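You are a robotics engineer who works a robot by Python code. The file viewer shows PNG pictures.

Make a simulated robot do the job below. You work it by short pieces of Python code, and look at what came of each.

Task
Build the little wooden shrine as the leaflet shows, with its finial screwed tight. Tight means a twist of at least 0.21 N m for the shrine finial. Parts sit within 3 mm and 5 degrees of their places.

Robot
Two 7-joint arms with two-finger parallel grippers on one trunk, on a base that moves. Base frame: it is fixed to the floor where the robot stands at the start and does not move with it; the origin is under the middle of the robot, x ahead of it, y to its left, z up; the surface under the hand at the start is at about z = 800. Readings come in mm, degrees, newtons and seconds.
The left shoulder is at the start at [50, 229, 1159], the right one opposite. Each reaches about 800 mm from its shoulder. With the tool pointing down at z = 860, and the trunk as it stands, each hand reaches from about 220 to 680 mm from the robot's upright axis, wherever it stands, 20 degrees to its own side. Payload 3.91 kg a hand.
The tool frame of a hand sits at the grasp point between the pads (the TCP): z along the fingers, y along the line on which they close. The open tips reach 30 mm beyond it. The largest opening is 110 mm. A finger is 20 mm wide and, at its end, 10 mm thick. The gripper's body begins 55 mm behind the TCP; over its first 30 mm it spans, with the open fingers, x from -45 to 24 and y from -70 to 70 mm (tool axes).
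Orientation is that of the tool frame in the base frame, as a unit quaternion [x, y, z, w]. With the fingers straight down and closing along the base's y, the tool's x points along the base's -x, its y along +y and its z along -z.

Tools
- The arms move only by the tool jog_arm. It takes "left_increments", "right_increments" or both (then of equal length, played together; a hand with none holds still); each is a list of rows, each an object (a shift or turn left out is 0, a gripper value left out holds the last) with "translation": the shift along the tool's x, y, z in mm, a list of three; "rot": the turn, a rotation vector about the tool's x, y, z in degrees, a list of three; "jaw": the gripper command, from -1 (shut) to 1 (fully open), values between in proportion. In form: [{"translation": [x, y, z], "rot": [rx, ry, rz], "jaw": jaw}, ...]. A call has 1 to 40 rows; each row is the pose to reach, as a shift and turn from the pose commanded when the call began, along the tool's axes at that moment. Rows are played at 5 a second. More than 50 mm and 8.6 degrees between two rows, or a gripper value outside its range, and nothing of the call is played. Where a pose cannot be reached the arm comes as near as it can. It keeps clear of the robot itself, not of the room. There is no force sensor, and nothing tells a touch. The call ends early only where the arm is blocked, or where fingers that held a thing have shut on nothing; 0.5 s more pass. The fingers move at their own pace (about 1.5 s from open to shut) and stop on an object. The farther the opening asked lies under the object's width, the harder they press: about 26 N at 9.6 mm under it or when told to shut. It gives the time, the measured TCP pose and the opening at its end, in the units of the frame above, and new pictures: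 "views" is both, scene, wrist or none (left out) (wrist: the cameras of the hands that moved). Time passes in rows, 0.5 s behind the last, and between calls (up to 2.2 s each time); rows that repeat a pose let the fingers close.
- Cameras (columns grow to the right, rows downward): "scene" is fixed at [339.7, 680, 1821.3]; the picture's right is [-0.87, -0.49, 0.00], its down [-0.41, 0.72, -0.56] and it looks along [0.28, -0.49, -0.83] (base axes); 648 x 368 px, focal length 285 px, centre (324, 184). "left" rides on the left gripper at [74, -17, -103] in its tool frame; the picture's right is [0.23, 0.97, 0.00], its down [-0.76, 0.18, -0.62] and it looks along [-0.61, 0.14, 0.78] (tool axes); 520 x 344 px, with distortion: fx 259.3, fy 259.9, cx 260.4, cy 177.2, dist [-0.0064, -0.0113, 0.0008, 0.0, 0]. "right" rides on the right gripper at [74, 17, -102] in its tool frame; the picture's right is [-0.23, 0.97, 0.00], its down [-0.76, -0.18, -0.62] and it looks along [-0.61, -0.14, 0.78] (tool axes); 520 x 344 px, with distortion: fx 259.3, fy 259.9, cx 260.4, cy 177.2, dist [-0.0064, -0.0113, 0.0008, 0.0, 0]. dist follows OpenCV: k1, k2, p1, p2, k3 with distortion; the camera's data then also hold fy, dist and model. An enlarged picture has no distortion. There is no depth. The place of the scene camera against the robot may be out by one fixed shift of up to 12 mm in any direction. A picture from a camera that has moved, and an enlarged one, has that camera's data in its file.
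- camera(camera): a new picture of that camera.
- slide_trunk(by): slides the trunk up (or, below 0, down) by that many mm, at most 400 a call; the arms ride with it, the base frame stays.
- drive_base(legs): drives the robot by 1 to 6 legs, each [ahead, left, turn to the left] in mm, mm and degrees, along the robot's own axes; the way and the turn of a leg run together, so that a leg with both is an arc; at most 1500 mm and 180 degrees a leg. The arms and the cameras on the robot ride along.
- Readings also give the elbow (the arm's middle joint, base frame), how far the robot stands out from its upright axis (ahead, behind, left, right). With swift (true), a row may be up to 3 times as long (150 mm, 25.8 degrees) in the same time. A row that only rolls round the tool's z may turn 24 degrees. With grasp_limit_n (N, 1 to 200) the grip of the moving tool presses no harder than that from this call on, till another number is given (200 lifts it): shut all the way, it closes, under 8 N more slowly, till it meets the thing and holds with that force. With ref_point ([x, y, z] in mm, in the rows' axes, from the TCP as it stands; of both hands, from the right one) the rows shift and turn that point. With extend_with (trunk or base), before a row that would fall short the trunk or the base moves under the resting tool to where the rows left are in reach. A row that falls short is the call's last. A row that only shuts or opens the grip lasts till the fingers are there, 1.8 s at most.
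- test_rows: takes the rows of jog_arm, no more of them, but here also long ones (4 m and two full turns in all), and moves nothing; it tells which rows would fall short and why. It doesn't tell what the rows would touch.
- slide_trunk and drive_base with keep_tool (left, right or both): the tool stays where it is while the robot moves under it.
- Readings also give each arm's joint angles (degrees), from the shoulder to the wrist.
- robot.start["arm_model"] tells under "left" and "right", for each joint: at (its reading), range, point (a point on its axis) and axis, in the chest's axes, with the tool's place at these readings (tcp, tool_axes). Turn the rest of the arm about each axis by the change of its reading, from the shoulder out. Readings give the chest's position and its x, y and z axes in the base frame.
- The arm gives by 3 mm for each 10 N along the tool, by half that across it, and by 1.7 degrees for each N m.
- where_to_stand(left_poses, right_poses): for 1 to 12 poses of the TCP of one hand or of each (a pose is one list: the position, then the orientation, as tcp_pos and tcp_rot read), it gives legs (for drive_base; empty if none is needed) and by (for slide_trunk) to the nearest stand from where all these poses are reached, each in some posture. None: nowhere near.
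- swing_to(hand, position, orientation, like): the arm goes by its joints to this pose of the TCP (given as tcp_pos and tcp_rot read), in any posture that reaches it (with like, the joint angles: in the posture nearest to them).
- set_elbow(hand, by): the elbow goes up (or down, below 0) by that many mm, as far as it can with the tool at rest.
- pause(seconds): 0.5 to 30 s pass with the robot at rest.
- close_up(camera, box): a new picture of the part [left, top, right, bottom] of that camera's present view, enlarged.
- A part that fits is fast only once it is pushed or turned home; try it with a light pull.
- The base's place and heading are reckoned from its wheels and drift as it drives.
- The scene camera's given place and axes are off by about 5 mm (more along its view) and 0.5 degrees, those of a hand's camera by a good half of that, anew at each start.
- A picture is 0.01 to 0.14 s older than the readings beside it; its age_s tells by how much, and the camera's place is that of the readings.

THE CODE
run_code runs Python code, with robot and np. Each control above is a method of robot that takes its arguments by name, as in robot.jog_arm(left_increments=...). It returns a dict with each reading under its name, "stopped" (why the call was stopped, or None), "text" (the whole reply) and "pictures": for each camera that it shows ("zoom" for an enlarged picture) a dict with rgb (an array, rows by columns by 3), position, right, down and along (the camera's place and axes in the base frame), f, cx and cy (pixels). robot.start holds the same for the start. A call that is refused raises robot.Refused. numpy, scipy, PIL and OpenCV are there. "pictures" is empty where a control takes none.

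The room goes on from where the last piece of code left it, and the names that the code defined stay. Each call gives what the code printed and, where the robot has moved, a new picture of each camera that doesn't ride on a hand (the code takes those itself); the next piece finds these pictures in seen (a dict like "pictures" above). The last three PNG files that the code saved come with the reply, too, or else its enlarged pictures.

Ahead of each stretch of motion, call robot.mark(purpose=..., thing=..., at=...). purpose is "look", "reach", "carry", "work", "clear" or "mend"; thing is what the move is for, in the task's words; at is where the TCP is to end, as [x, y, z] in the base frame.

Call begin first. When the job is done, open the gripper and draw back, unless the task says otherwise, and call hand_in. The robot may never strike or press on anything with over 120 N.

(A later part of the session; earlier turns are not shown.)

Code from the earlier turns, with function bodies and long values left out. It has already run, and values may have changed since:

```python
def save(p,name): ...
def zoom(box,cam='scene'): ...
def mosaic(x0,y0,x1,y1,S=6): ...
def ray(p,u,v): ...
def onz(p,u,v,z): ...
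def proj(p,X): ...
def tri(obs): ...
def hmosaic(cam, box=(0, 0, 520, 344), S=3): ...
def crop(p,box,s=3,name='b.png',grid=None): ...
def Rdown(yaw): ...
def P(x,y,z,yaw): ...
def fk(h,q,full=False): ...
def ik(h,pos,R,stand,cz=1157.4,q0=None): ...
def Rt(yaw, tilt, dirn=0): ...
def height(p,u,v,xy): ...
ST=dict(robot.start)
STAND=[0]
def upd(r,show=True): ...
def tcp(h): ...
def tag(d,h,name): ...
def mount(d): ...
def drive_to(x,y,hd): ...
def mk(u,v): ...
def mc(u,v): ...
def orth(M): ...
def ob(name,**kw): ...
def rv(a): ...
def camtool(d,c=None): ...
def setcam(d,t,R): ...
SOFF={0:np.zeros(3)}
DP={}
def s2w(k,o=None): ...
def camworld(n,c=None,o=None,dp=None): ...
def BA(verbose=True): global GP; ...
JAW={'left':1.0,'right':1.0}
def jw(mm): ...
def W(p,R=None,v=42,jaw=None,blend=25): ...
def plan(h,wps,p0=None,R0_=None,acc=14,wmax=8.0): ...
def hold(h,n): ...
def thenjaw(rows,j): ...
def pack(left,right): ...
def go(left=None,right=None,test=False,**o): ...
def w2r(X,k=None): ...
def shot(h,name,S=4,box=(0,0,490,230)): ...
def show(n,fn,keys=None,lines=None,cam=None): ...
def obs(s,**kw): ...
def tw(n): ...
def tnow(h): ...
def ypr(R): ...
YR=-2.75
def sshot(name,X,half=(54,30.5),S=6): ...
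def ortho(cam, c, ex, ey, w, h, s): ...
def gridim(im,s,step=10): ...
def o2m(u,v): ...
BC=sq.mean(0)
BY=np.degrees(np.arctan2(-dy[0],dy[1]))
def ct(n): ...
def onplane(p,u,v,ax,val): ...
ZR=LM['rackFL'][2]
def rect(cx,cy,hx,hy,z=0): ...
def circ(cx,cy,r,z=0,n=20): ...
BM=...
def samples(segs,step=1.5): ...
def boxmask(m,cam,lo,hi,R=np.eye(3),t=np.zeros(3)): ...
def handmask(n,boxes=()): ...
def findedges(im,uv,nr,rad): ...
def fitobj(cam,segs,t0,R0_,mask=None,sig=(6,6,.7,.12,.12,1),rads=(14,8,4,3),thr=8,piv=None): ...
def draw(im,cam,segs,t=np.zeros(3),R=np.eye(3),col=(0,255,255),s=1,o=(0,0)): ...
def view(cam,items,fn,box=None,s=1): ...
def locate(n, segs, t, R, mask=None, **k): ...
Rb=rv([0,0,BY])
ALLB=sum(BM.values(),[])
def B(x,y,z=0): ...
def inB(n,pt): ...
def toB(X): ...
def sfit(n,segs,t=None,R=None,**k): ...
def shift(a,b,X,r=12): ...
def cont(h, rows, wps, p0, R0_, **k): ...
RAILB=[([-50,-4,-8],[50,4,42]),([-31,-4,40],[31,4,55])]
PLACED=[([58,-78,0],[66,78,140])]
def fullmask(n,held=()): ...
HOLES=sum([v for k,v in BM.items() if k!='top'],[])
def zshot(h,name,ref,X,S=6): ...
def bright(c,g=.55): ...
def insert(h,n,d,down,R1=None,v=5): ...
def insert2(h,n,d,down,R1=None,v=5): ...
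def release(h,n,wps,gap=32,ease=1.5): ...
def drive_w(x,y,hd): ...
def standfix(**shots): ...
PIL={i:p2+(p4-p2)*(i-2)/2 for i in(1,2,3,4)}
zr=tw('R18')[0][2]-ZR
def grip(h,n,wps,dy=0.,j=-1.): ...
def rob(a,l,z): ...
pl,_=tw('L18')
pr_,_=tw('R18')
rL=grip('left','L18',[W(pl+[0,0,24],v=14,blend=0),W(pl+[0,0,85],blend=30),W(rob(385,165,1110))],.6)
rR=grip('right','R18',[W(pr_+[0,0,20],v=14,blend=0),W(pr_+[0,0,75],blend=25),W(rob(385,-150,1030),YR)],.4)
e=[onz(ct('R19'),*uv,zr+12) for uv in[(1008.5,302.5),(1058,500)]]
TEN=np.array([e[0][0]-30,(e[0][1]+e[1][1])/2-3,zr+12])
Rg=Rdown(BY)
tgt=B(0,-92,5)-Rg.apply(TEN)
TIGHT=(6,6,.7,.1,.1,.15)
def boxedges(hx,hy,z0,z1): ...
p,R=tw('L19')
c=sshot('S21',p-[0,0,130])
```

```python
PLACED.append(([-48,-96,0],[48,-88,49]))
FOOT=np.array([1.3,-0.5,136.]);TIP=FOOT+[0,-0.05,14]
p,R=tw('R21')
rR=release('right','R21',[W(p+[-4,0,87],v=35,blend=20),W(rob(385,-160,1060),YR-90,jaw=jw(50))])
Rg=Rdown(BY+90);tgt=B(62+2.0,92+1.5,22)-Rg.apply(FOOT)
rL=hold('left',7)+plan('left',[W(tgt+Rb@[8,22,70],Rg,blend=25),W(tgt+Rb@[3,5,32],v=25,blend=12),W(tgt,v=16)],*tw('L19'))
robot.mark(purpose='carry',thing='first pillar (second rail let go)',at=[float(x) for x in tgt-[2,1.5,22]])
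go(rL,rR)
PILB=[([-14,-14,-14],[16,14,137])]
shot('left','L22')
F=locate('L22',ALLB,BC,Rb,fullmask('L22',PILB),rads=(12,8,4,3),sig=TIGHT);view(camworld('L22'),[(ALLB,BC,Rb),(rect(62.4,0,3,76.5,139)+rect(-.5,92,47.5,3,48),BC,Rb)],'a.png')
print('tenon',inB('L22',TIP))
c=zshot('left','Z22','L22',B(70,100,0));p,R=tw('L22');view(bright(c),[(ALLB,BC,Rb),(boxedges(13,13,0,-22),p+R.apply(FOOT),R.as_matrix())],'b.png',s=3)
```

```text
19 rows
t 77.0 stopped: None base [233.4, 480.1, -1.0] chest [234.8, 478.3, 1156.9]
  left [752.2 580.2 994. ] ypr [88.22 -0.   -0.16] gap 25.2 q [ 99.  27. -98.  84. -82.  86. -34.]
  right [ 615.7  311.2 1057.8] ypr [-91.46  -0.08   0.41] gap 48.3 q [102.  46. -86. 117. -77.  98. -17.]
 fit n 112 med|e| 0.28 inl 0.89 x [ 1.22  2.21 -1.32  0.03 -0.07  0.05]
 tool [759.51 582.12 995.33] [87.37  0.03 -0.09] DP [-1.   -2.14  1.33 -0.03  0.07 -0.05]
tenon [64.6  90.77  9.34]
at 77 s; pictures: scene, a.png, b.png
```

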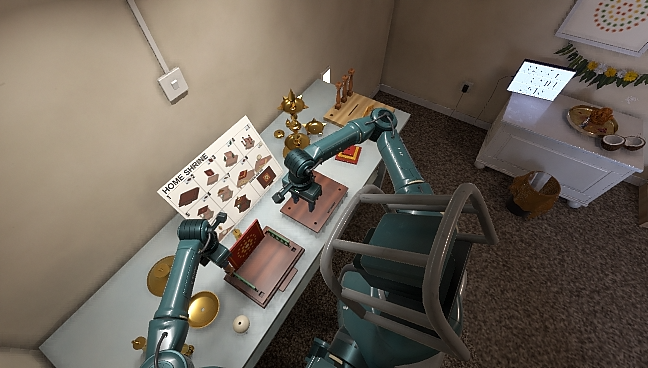

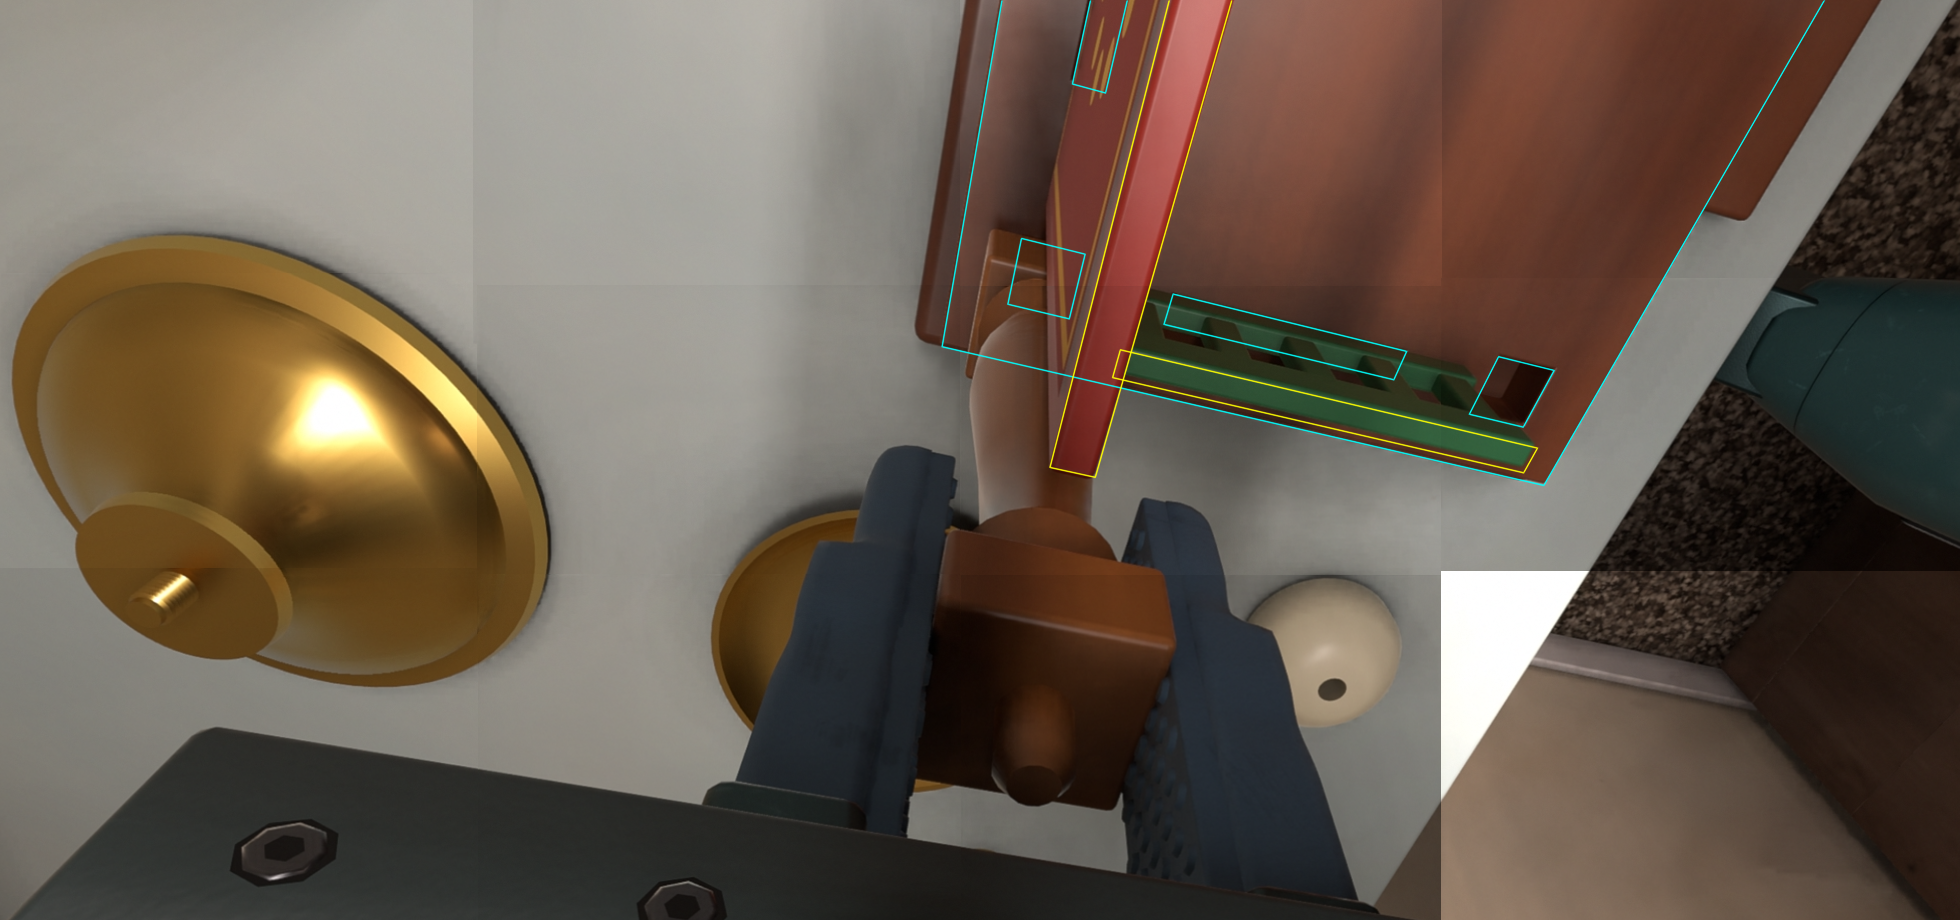

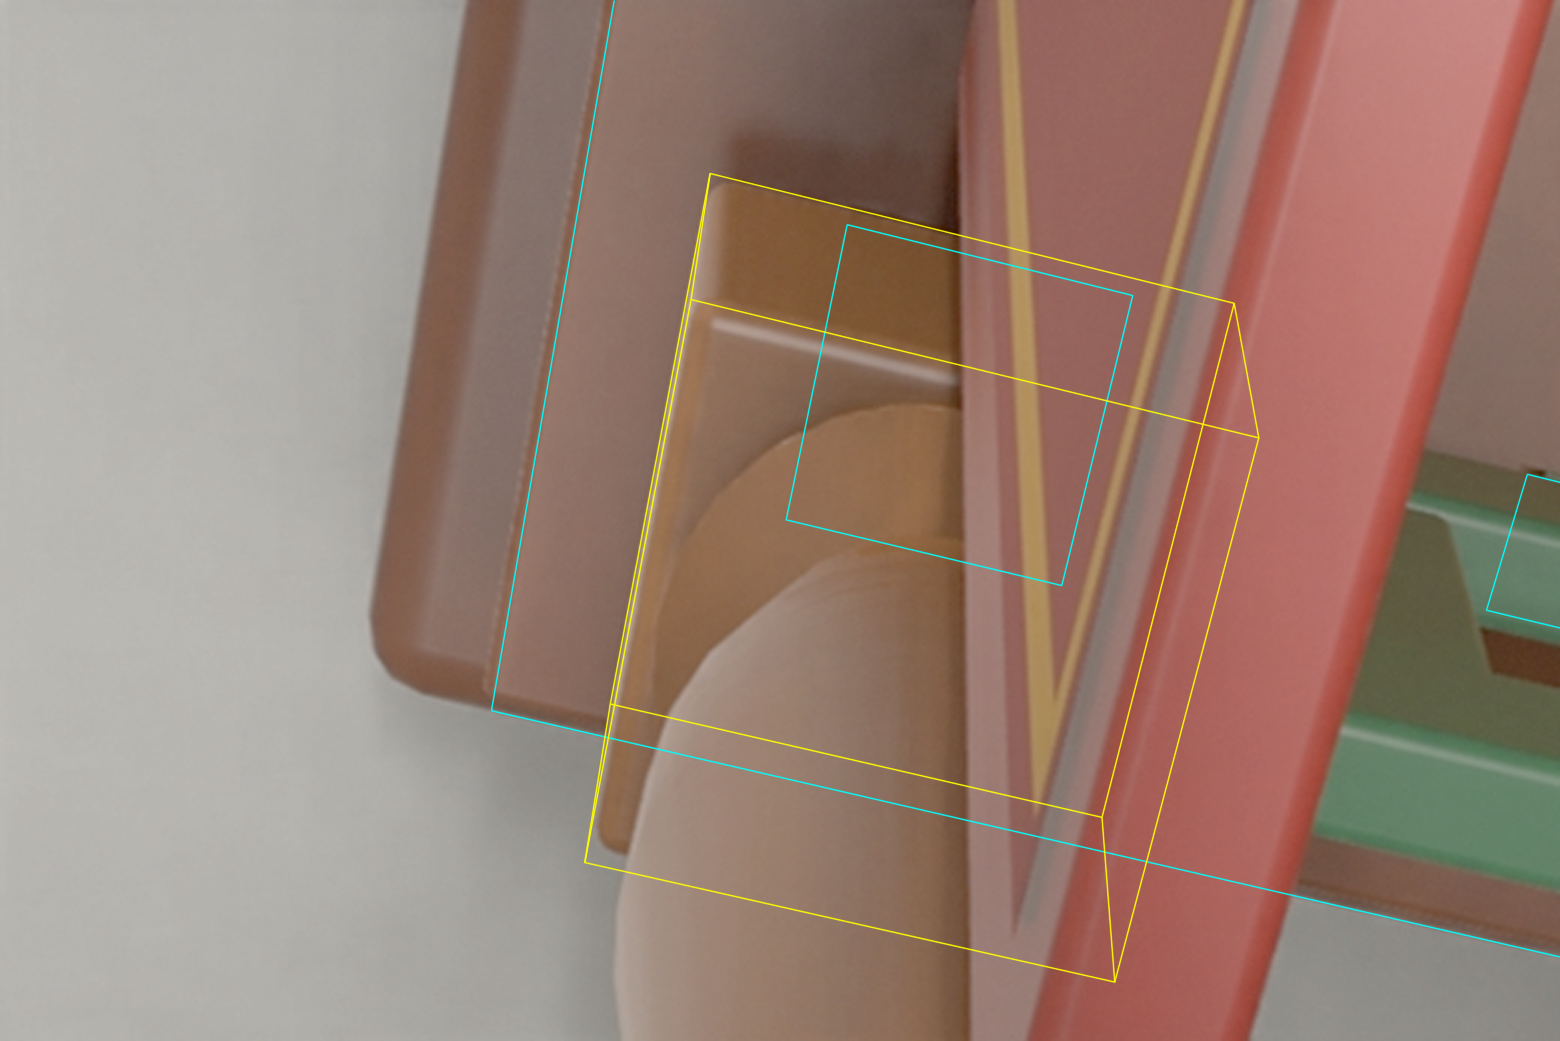

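```python
def seg(a,b): return [(np.array(a,float),np.array(b,float))]
def zB(n,u,v,s=3,z=0): return toB(onz(camworld(n),(u+.5)/s-.5,(v+.5)/s-.5,BC[2]+z))
print('corner',zB('Z22',484,690),'edge',zB('Z22',603,0),'slot end',zB('Z22',1522,466))
DP['L22'][1]+=1.2
F=locate('L22',BM['FL']+seg([84,-100,0],[84,110,0])+seg([-84,-100,0],[-84,110,0]),BC,Rb,fullmask('L22',PILB),rads=(5,4,3),sig=TIGHT)
print('tenon',inB('L22',TIP))
EXT=rect(62.4,0,3,76.5,139)+rect(-.5,92,47.5,3,48)+rect(-.4,-92.3,47.5,3,48)
c=zshot('left','Z22','L22',B(70,100,0));view(bright(c),[(ALLB,BC,Rb),(EXT,BC,Rb)],'a.png',s=3)
c=zshot('left','Y22','L22',B(-55,100,0));view(bright(c),[(ALLB,BC,Rb),(EXT,BC,Rb)],'b.png',s=3)
view(camworld('L6'),[(ALLB,BC,Rb)],'c.png',(640,100,1000,700),3)
```

```text
corner [ 84.37 112.77   0.  ] edge [84.34 76.48  0.  ] slot end [31.29 87.91  0.  ]
 fit n 75 med|e| 0.17 inl 1.0 x [-0.23  0.9  -0.62  0.02 -0.03  0.02]
 tool [759.83 582.46 995.95] [87.35  0.04 -0.06] DP [-0.68 -1.8   1.95 -0.04  0.1  -0.06]
tenon [64.84 91.08  9.96]
at 77 s; pictures: a.png, b.png, c.png
```

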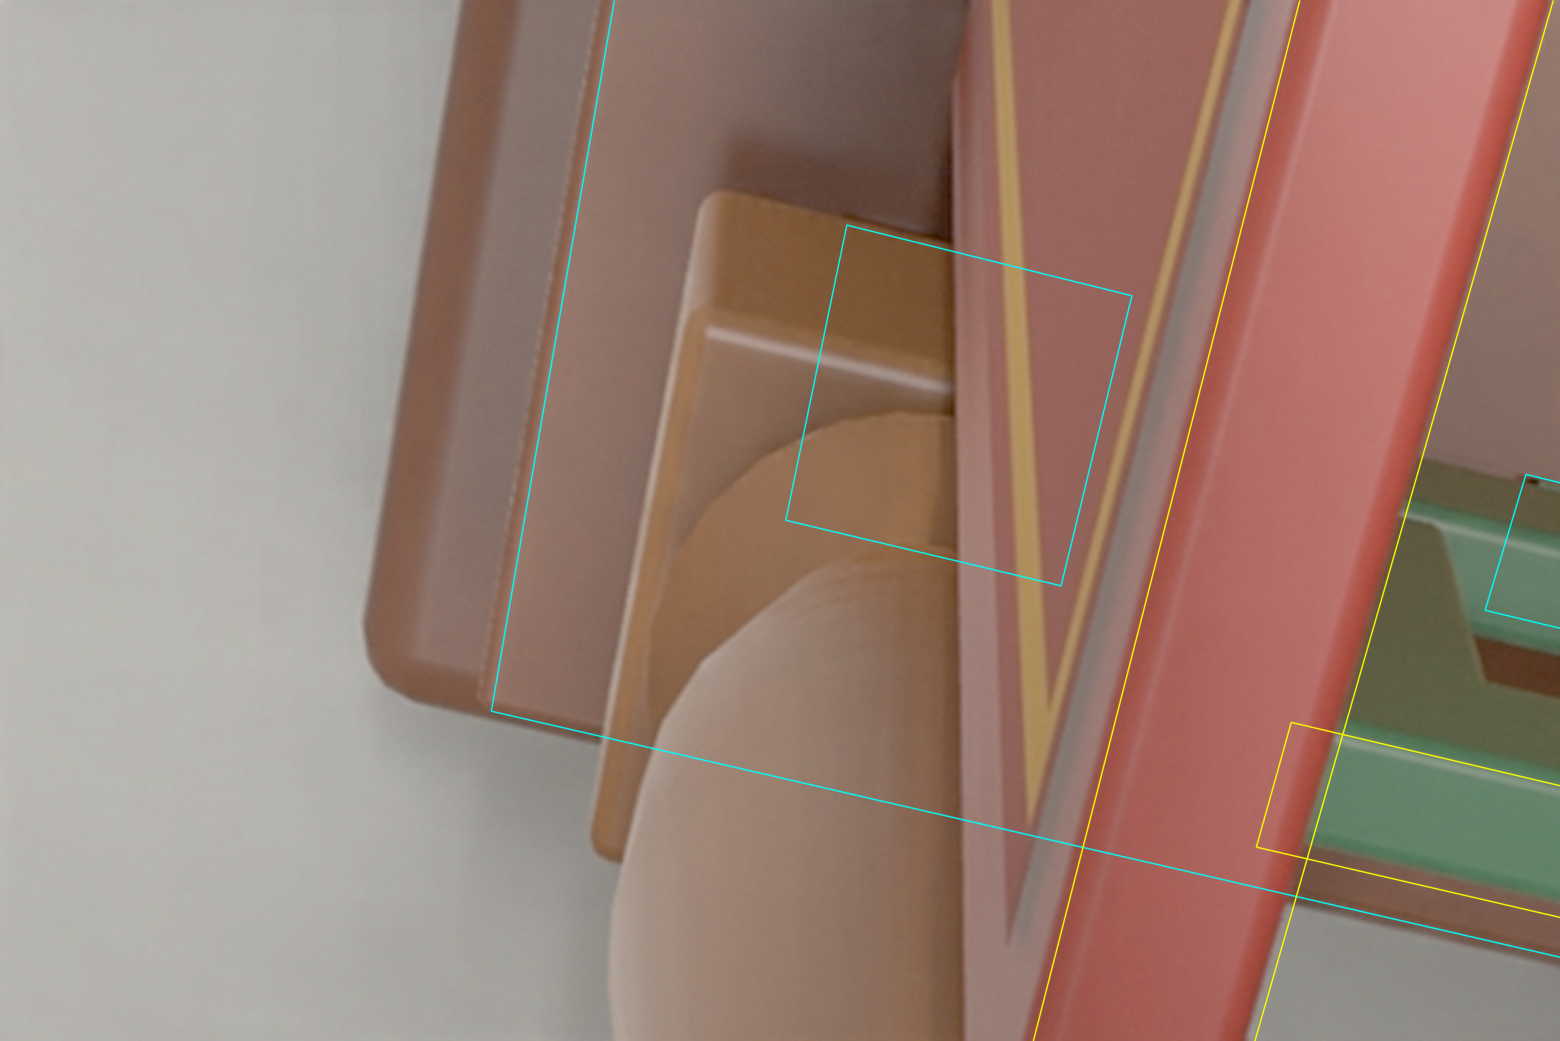

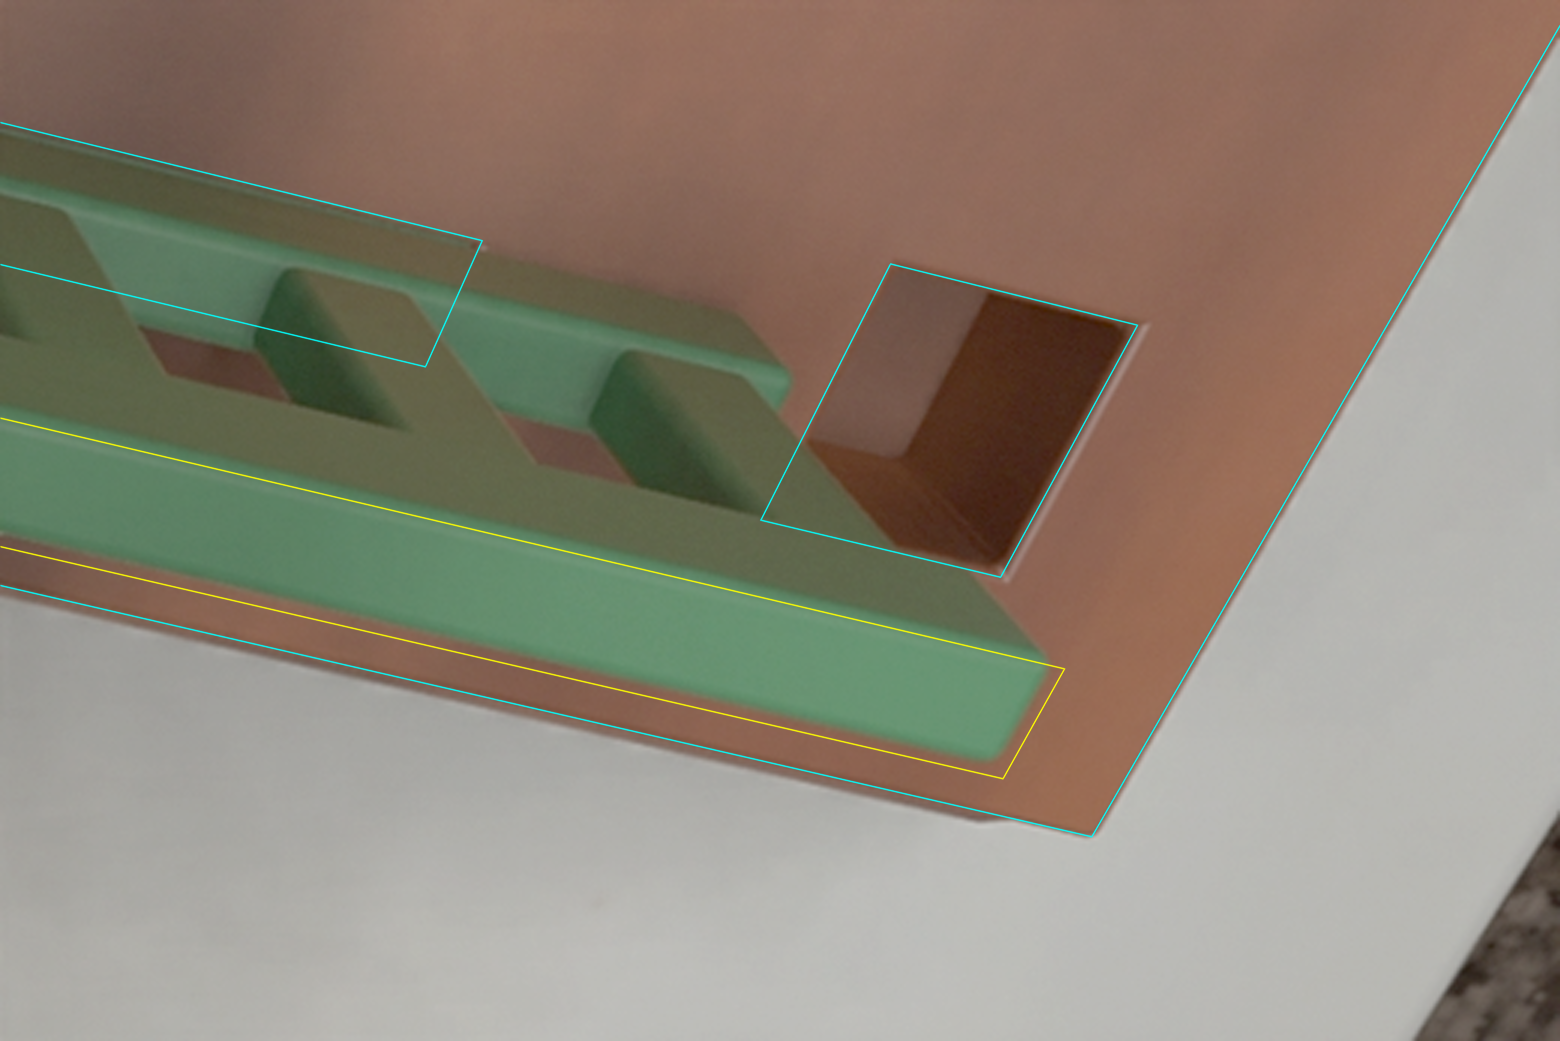

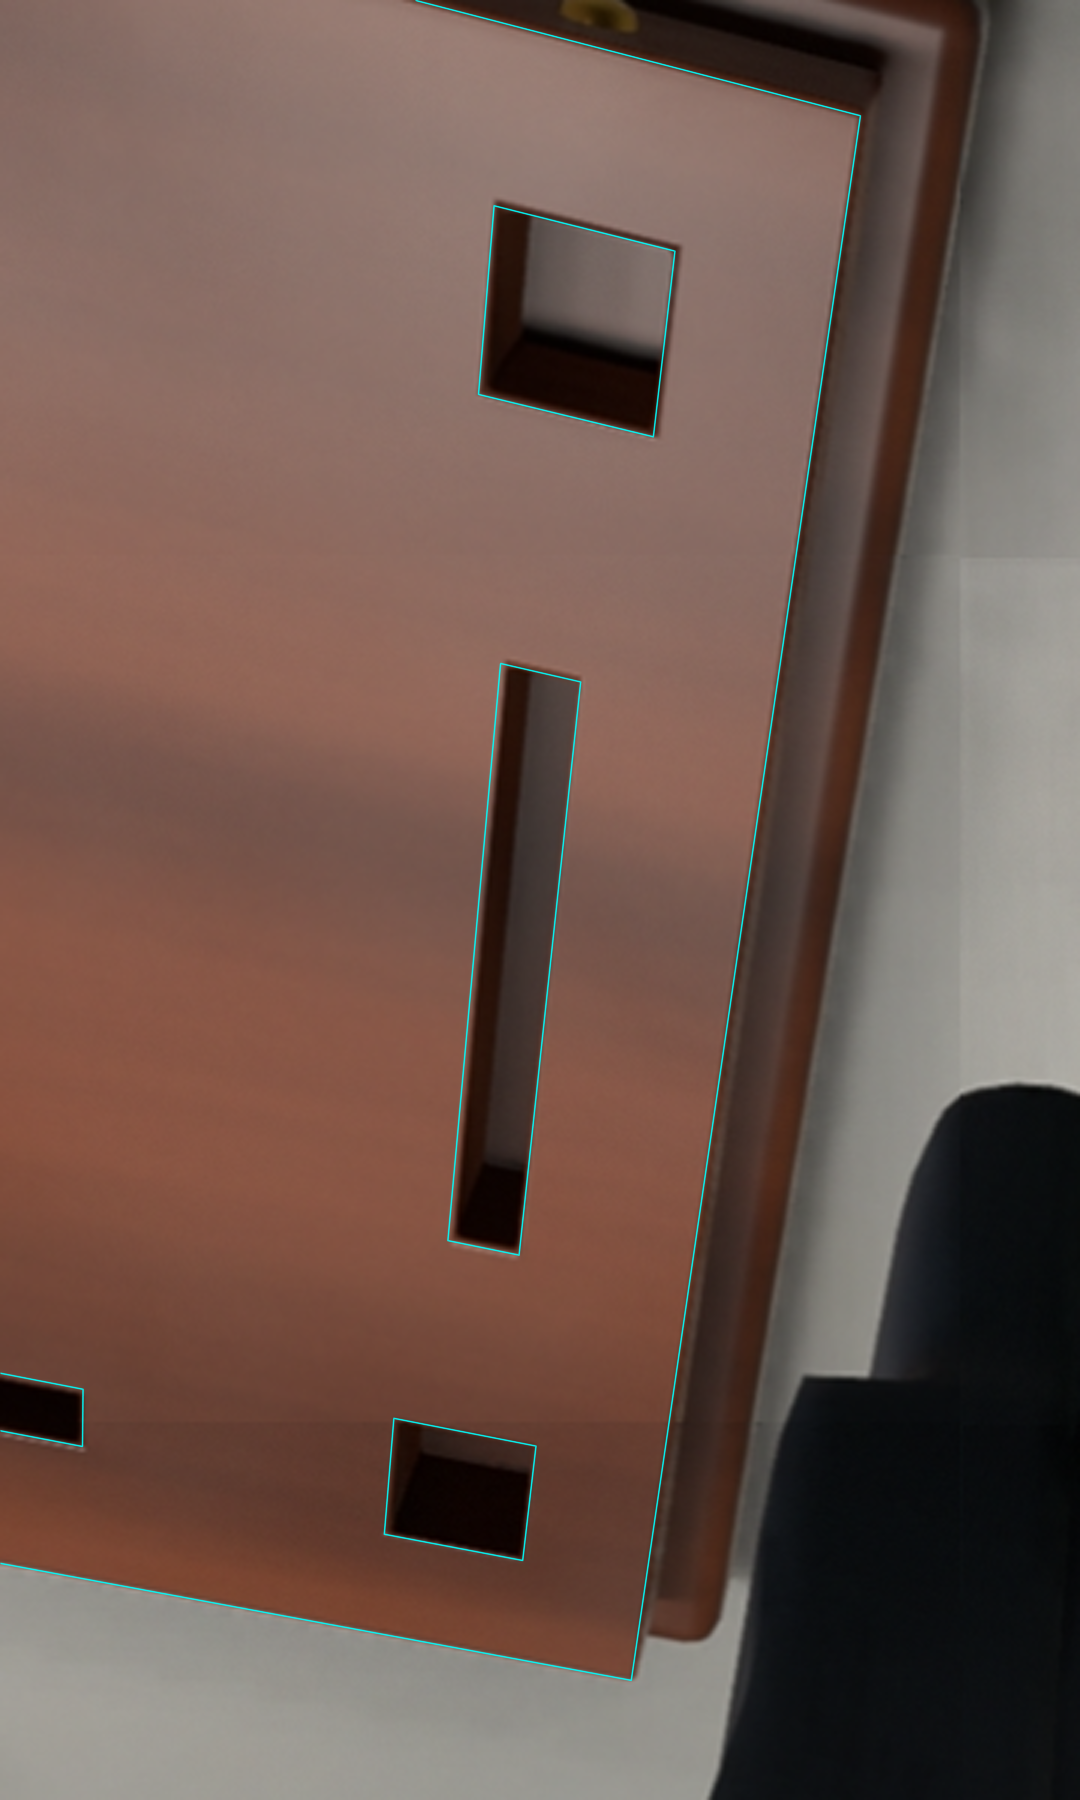

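```python
robot.mark(purpose='work',thing='first pillar',at=[757,583,972])
go(insert2('left','L22',[-2.65,1.1,-6],10),None)
shot('left','L23');DP['L23']=DP['L22'].copy()
SIDE=seg([84.1,-108,0],[84.1,108,0])+seg([-84.1,-108,0],[-84.1,108,0])
F=locate('L23',BM['FL']+SIDE,BC,Rb,fullmask('L23',PILB),rads=(8,4,3),sig=(6,6,1.5,.1,.1,.15))
print('tenon',inB('L23',TIP),'foot',inB('L23',FOOT))
c=zshot('left','Z23','L23',B(70,100,0));p,R=tw('L23');view(bright(c),[(ALLB,BC,Rb),(boxedges(13,13,0,-22),p+R.apply(FOOT),R.as_matrix())],'b.png',s=2)
```

```text
6 rows
t 78.7 stopped: None base [233.4, 480.1, -1.0] chest [234.8, 478.1, 1156.9]
  left [748.6 580.3 979.6] ypr [88.22  0.24 -0.25] gap 25.2 q [ 98.  28. -99.  86. -83.  85. -33.]
  right [ 615.7  311.1 1057.8] ypr [-92.11  -0.16   0.33] gap 48.3 q [102.  46. -86. 117. -77.  98. -16.]
 fit n 76 med|e| 0.09 inl 1.0 x [-0.95 -1.46  0.7   0.01  0.01  0.01]
 tool [757.16 584.09 980.85] [87.34  0.29 -0.16] DP [ 0.23 -0.31  1.25 -0.05  0.09 -0.07]
tenon [62.34 91.93 -5.13] foot [62.25 92.    8.87]
at 79 s; pictures: scene, b.png
```

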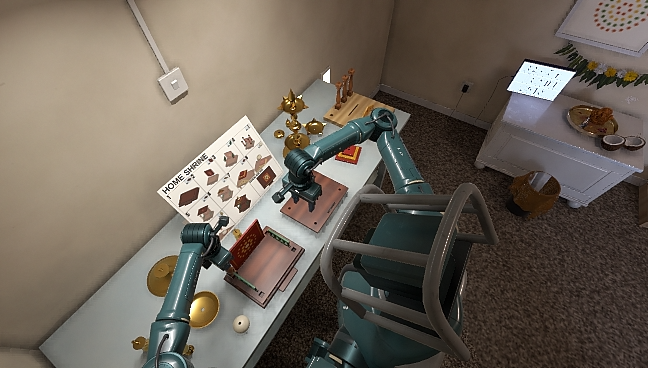

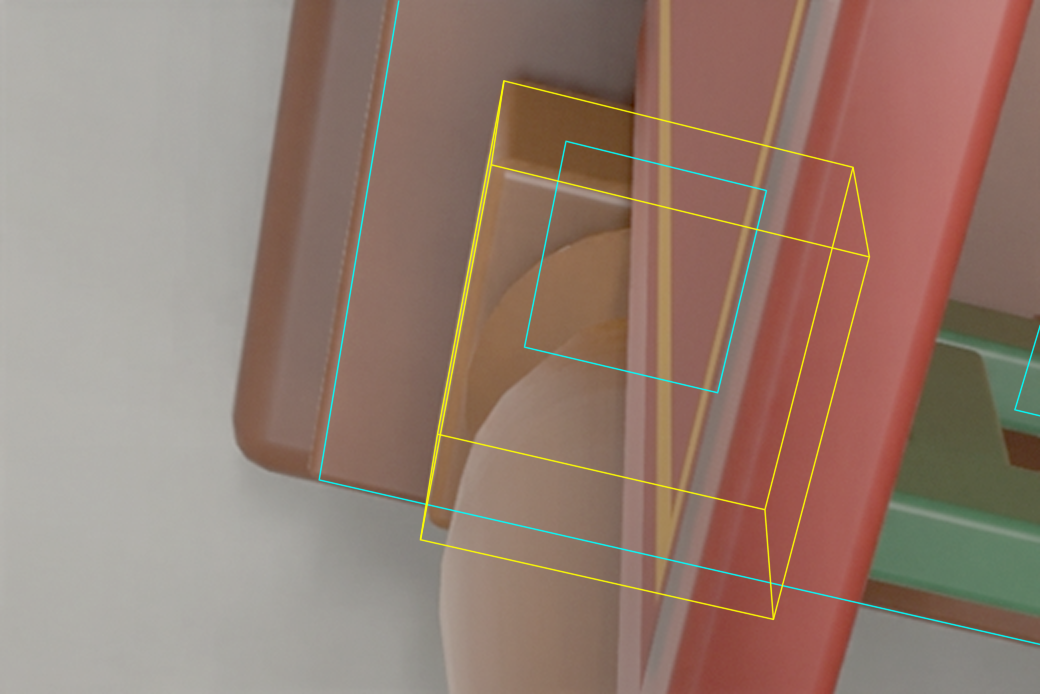

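```python
def home_release(h,n,down,wps,gap=44,ease=2.0,d=(0,0)):
    p,R=tw(n);d=Rb@[d[0],d[1],0];rows=plan(h,[W(p+d+[0,0,-down],v=5)],p,R);rows=rows+[rows[-1]]
    rows=cont(h,rows,[W(p+d+[0,0,-down+ease],v=4)],p,R);rows=thenjaw(rows,jw(gap))
    return cont(h,rows,wps,p,R)
p,R=tw('L23')
robot.mark(purpose='clear',thing='first pillar (pressed home, then let go)',at=[635,650,1060])
go(home_release('left','L23',12.5,[W(p+[0,0,78],v=35,blend=18),W(rob(385,165,1060),YR+90,jaw=jw(50))]),None)
SOCK={'FR':(-62,-92),'FL':(-62,92),'BL':(62,92),'BR':(62,-92)}
CAPS=sum([rect(*v,13,13,148.6)+circ(*v,2.7,160,12) for v in SOCK.values()],[])
robot.mark(purpose='reach',thing='second and third pillars',at=[843,-483,961])
drive_w(256,-420,-2.6)
c=sshot('S24',B(0,0,80),(54,60));view(c,[(EXT+CAPS,BC,Rb)],'c.png',s=2)
shot('left','L24');show('L24','a.png');shot('right','R24',1,(0,0,520,344))
```

```text
15 rows
t 82.3 stopped: None base [233.4, 480.1, -1.0] chest [234.6, 478.9, 1158.1]
  left [ 618.8  639.7 1057. ] ypr [88.22 -0.16  0.16] gap 49.9 q [108.  48. -93. 118. -74.  93. -20.]
  right [ 615.9  311.4 1058.3] ypr [-92.11  -0.16   0.33] gap 48.3 q [102.  45. -86. 117. -77.  98. -16.]
t 94.5 stopped: stopped in leg 1: the robot was blocked (the scanner: something stands in the base's way); the commanded pose is now the measured one base [262.6, -393.6, -1.5] chest [263.3, -393.0, 1158.9]
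  left [ 648.2 -235.8 1057.7] ypr [87.57 -0.24  0.25] gap 49.9 q [108.  48. -93. 118. -74.  93. -20.]
  right [ 642.6 -563.1 1058.4] ypr [-92.59  -0.08   0.24] gap 48.3 q [102.  45. -86. 117. -77.  98. -16.]
at 95 s; pictures: scene, c.png, a.png
```

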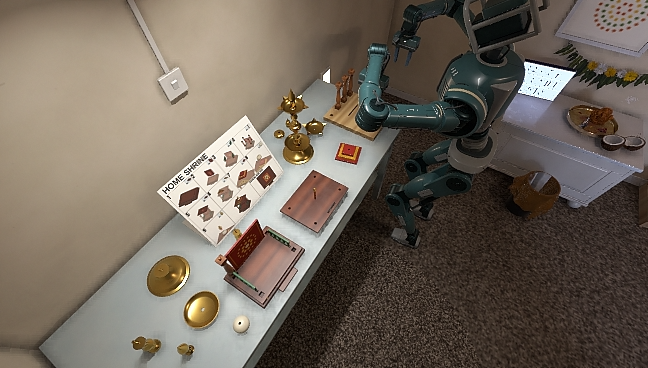

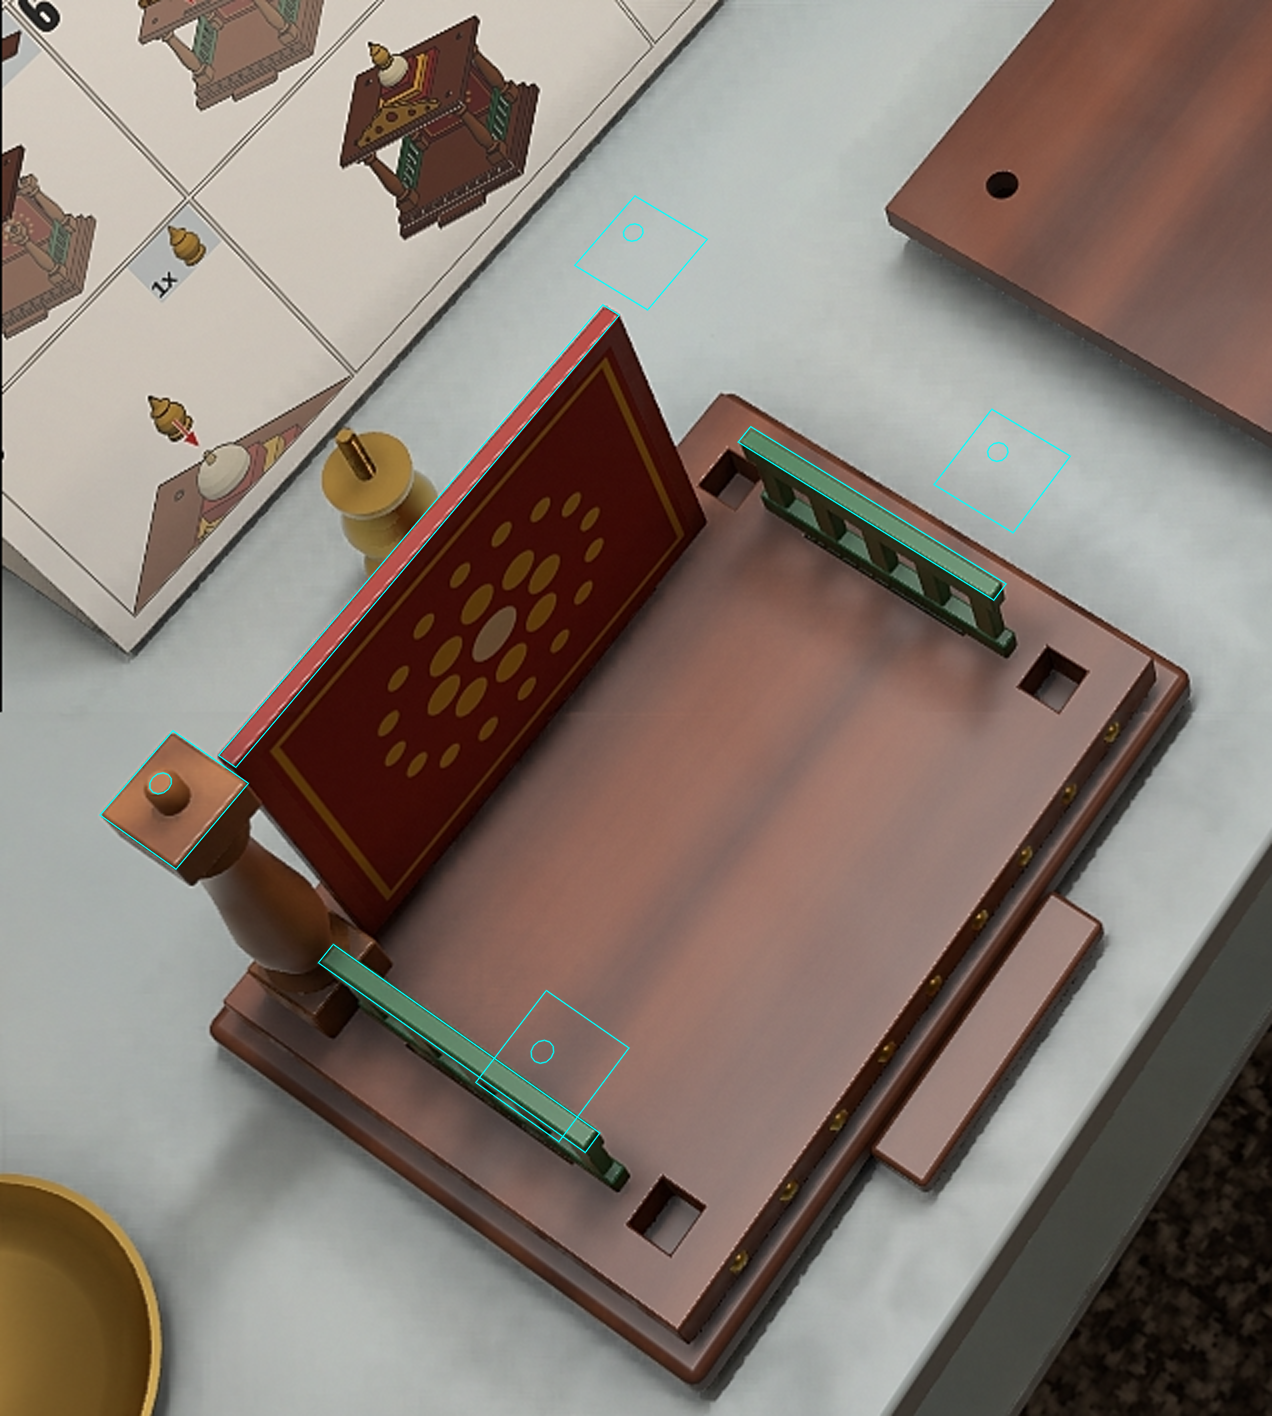

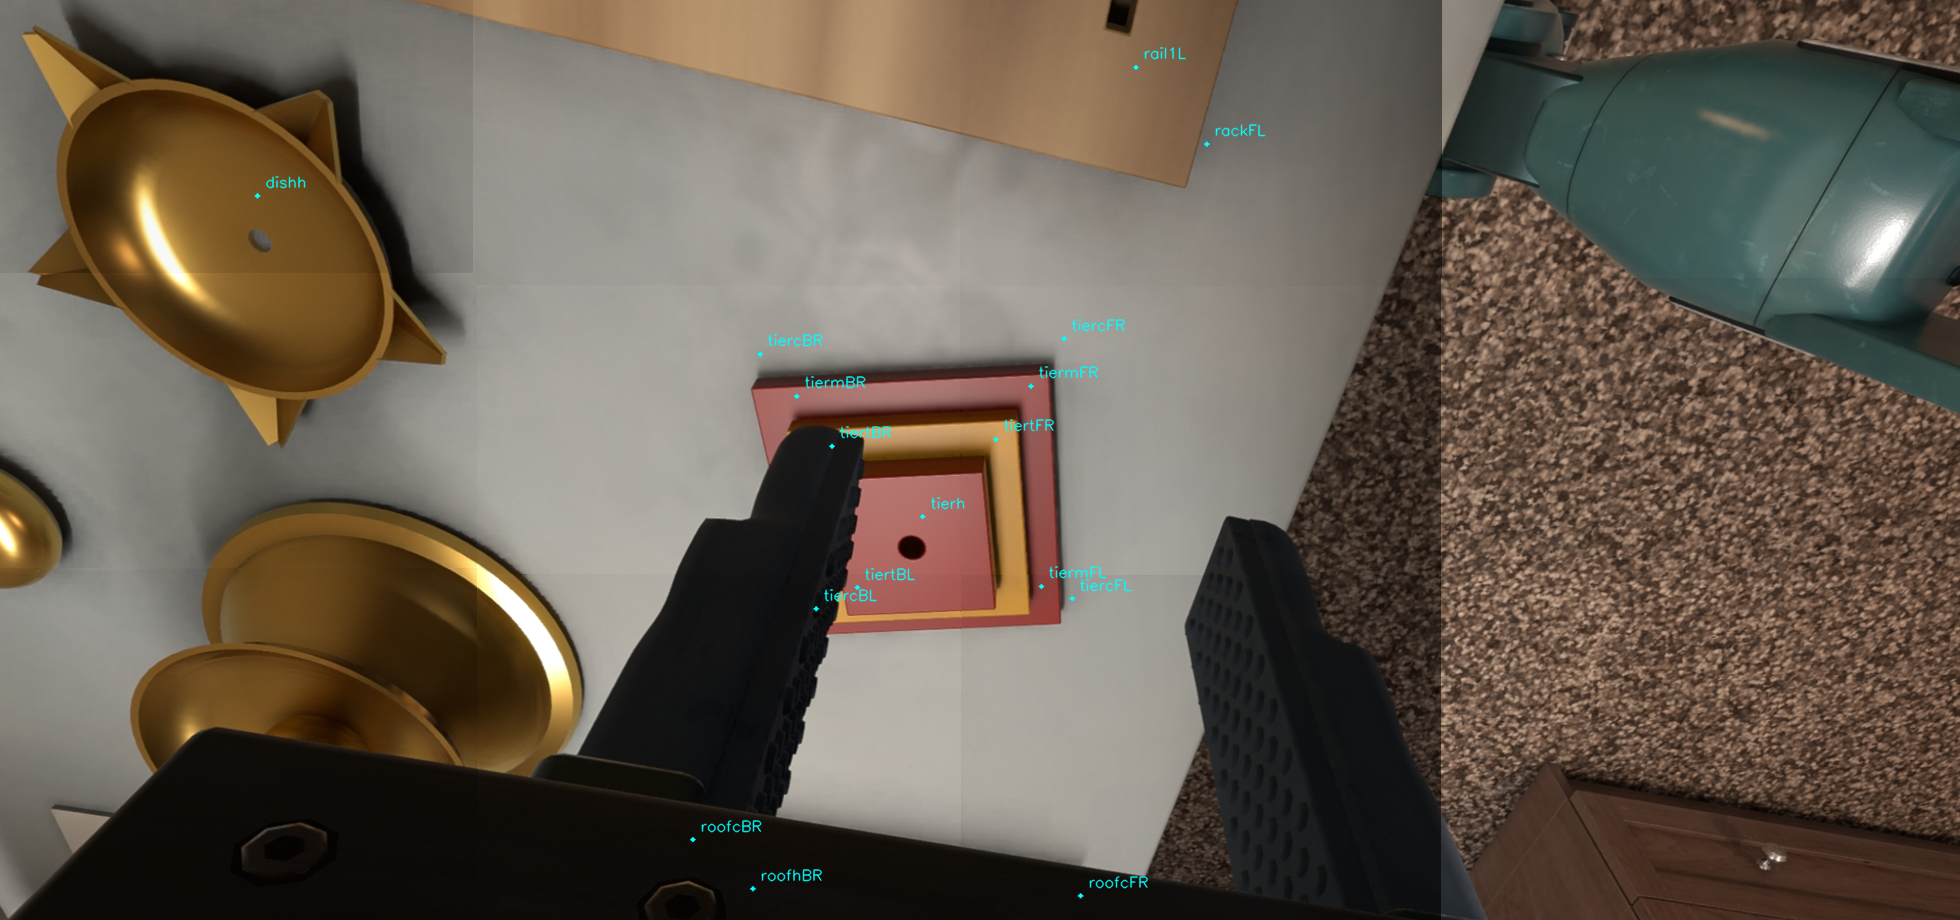

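```python
standfix(L24=dict(rackFL=(1186,188),dishh=(260,240),tierh=(912,547.5),tiercFR=(1049,374),tiercFL=(1060,623),tiercBR=(751,389),tiertFR=(982,472),tiermFL=(1029,614),tiermFR=(1017,420)))
def basew(): R_,t_=s2w(STAND[0]);b=ST['robot x, y, heading'];return np.r_[(R_@[b[0],b[1],0]+t_)[:2],b[2]+SOFF[STAND[0]][2]]
print(basew())
rL=plan('left',[W(np.r_[PIL[2][:2],1045],YR+90,blend=22),W(np.r_[PIL[2][:2],961],v=25,jaw=jw(44))],*tw('L24'))
go(None,plan('right',[W(np.r_[PIL[3][:2],1045],YR-90,blend=22),W(np.r_[PIL[3][:2],961],v=25,jaw=jw(44))],*tnow('right')),test=True)
robot.mark(purpose='reach',thing='second pillar',at=[849,-359,961])
go(rL,None)
shot('left','L25');show('L25','a.png')
```

```text
L24 rms 0.56 dp [-0.01 -0.02 -0.22 -0.02  0.   -0.  ] []
SOFF [-9.49  0.02 -1.04]
[ 253.79 -393.6    -2.54]
12 rows: every row is in reach
12 rows
t 97.3 stopped: None base [262.6, -393.6, -1.5] chest [263.4, -393.0, 1158.9]
  left [ 857.3 -349.6  960.5] ypr [88.22 -0.08 -0.08] gap 43.8 q [ 92.   8. -97.  51. -84.  86. -47.]
  right [ 642.6 -563.1 1058.4] ypr [-92.59  -0.08   0.24] gap 48.3 q [102.  45. -86. 117. -77.  98. -16.]
at 97 s; pictures: scene, a.png
```

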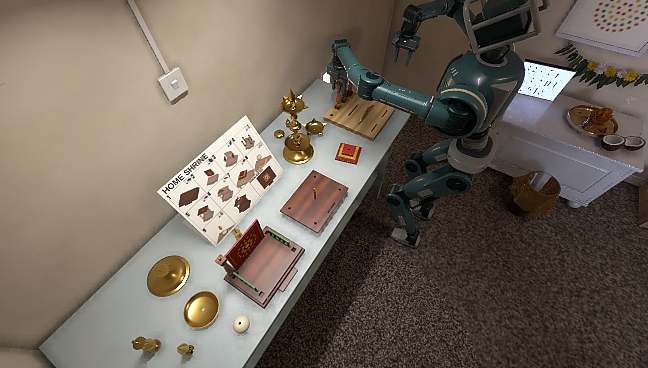

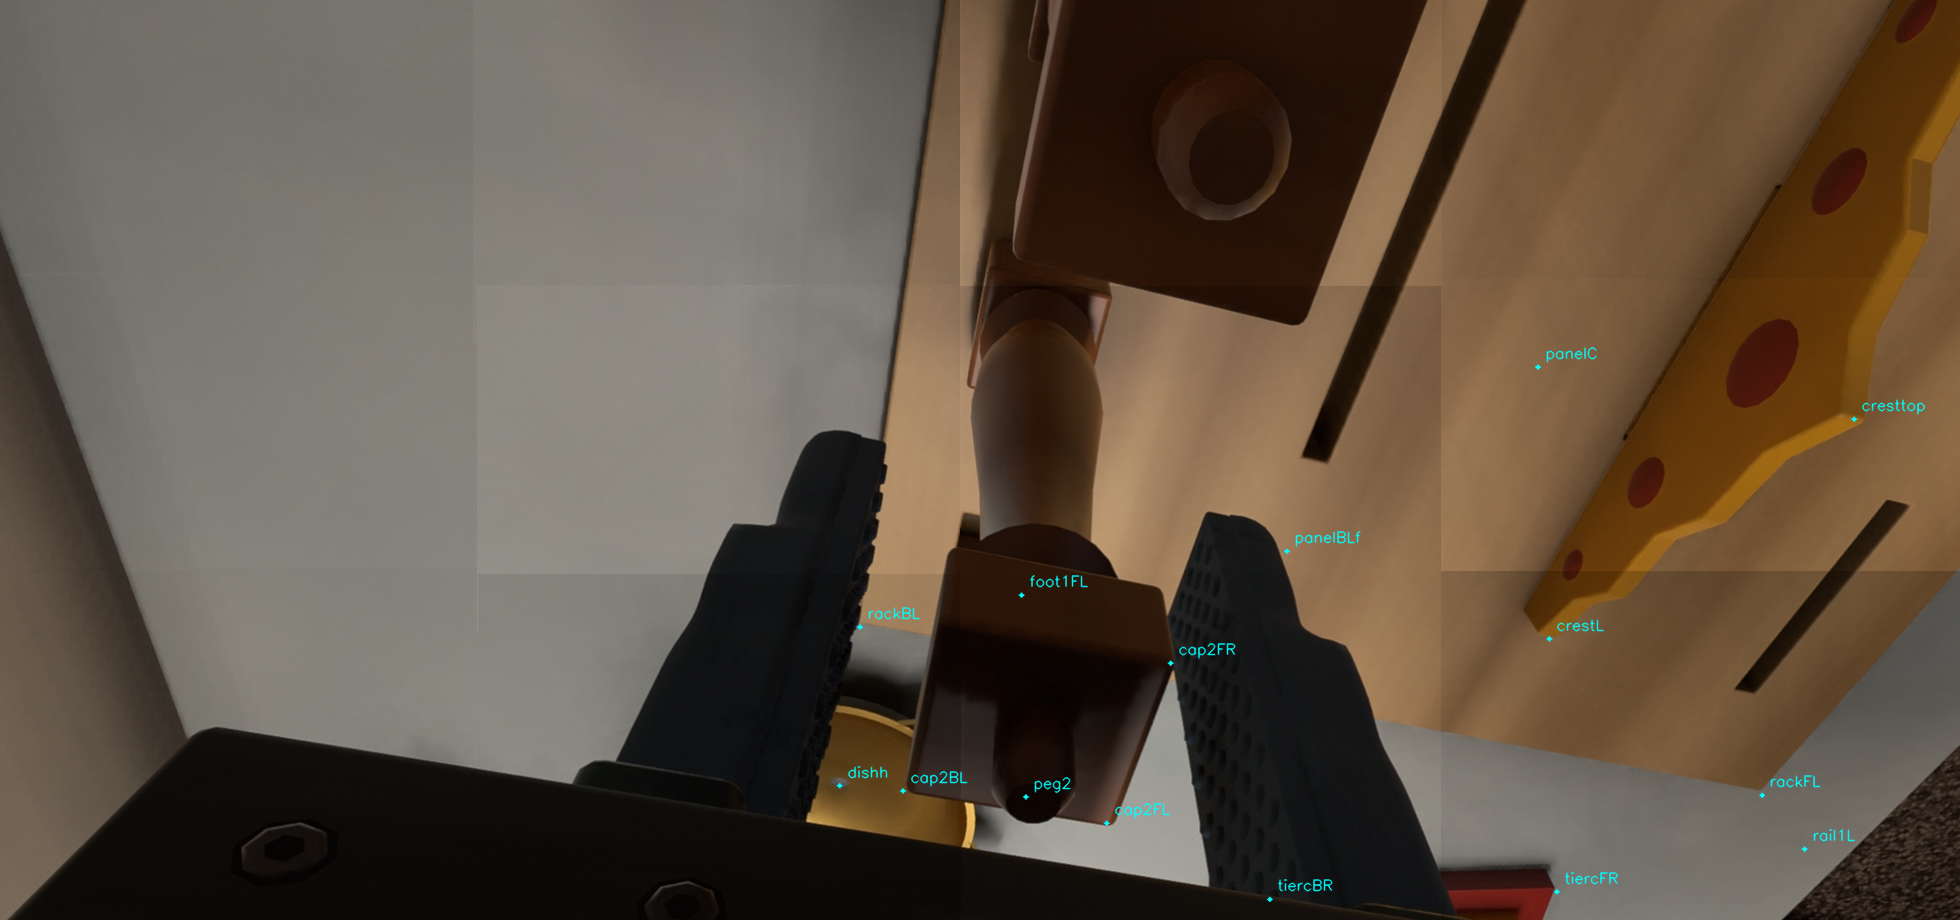

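```python
standfix(L25=dict(rackFL=(1759,790),dishh=(840,782),tiercFR=(1555,888),peg2=(1033,803),cap2BL=(907,791),cap2FL=(1110,824),cresttop=(1852,417),crestL=(1546,634)))
pl,_=tw('L25');ZL=pl[2]-ZR;print(pl,ZL)
rL=grip('left','L25',[W(pl+[0,0,24],v=14,blend=0),W(pl+[0,0,85],blend=30),W(rob(370,175,1110))])
rR=hold('right',9)+plan('right',[W(np.r_[PIL[3][:2],1045],YR-90,blend=22),W(np.r_[PIL[3][:2],961],v=25,jaw=jw(44))],*tnow('right'))
print(len(rL),len(rR))
robot.mark(purpose='reach',thing='third pillar (second pillar lifted out)',at=[846,-421,961])
go(rL,rR)
shot('right','R26');show('R26','a.png')
```

```text
L25 rms 1.43 dp [ 0.   -0.    0.26  0.2   0.24 -0.  ] [('peg2', array([-1.83, -3.9 ]))]
SOFF [-8.93 -0.14 -1.06]
[ 849.78 -360.79  960.76] 136.77337088617162
14 21
21 rows
t 102.4 stopped: None base [262.6, -393.6, -1.5] chest [263.4, -393.0, 1158.7]
  left [ 637.1 -226.1 1109.3] ypr [88.22 -0.08 -0.08] gap 25.5 q [113.  49. -90. 117. -68.  99. -20.]
  right [ 854.1 -409.9  960.5] ypr [-91.78  -0.16   0.  ] gap 45.3 q [ 90.  -4. -92.  39. -88.  89. -47.]
at 102 s; pictures: scene, a.png
```

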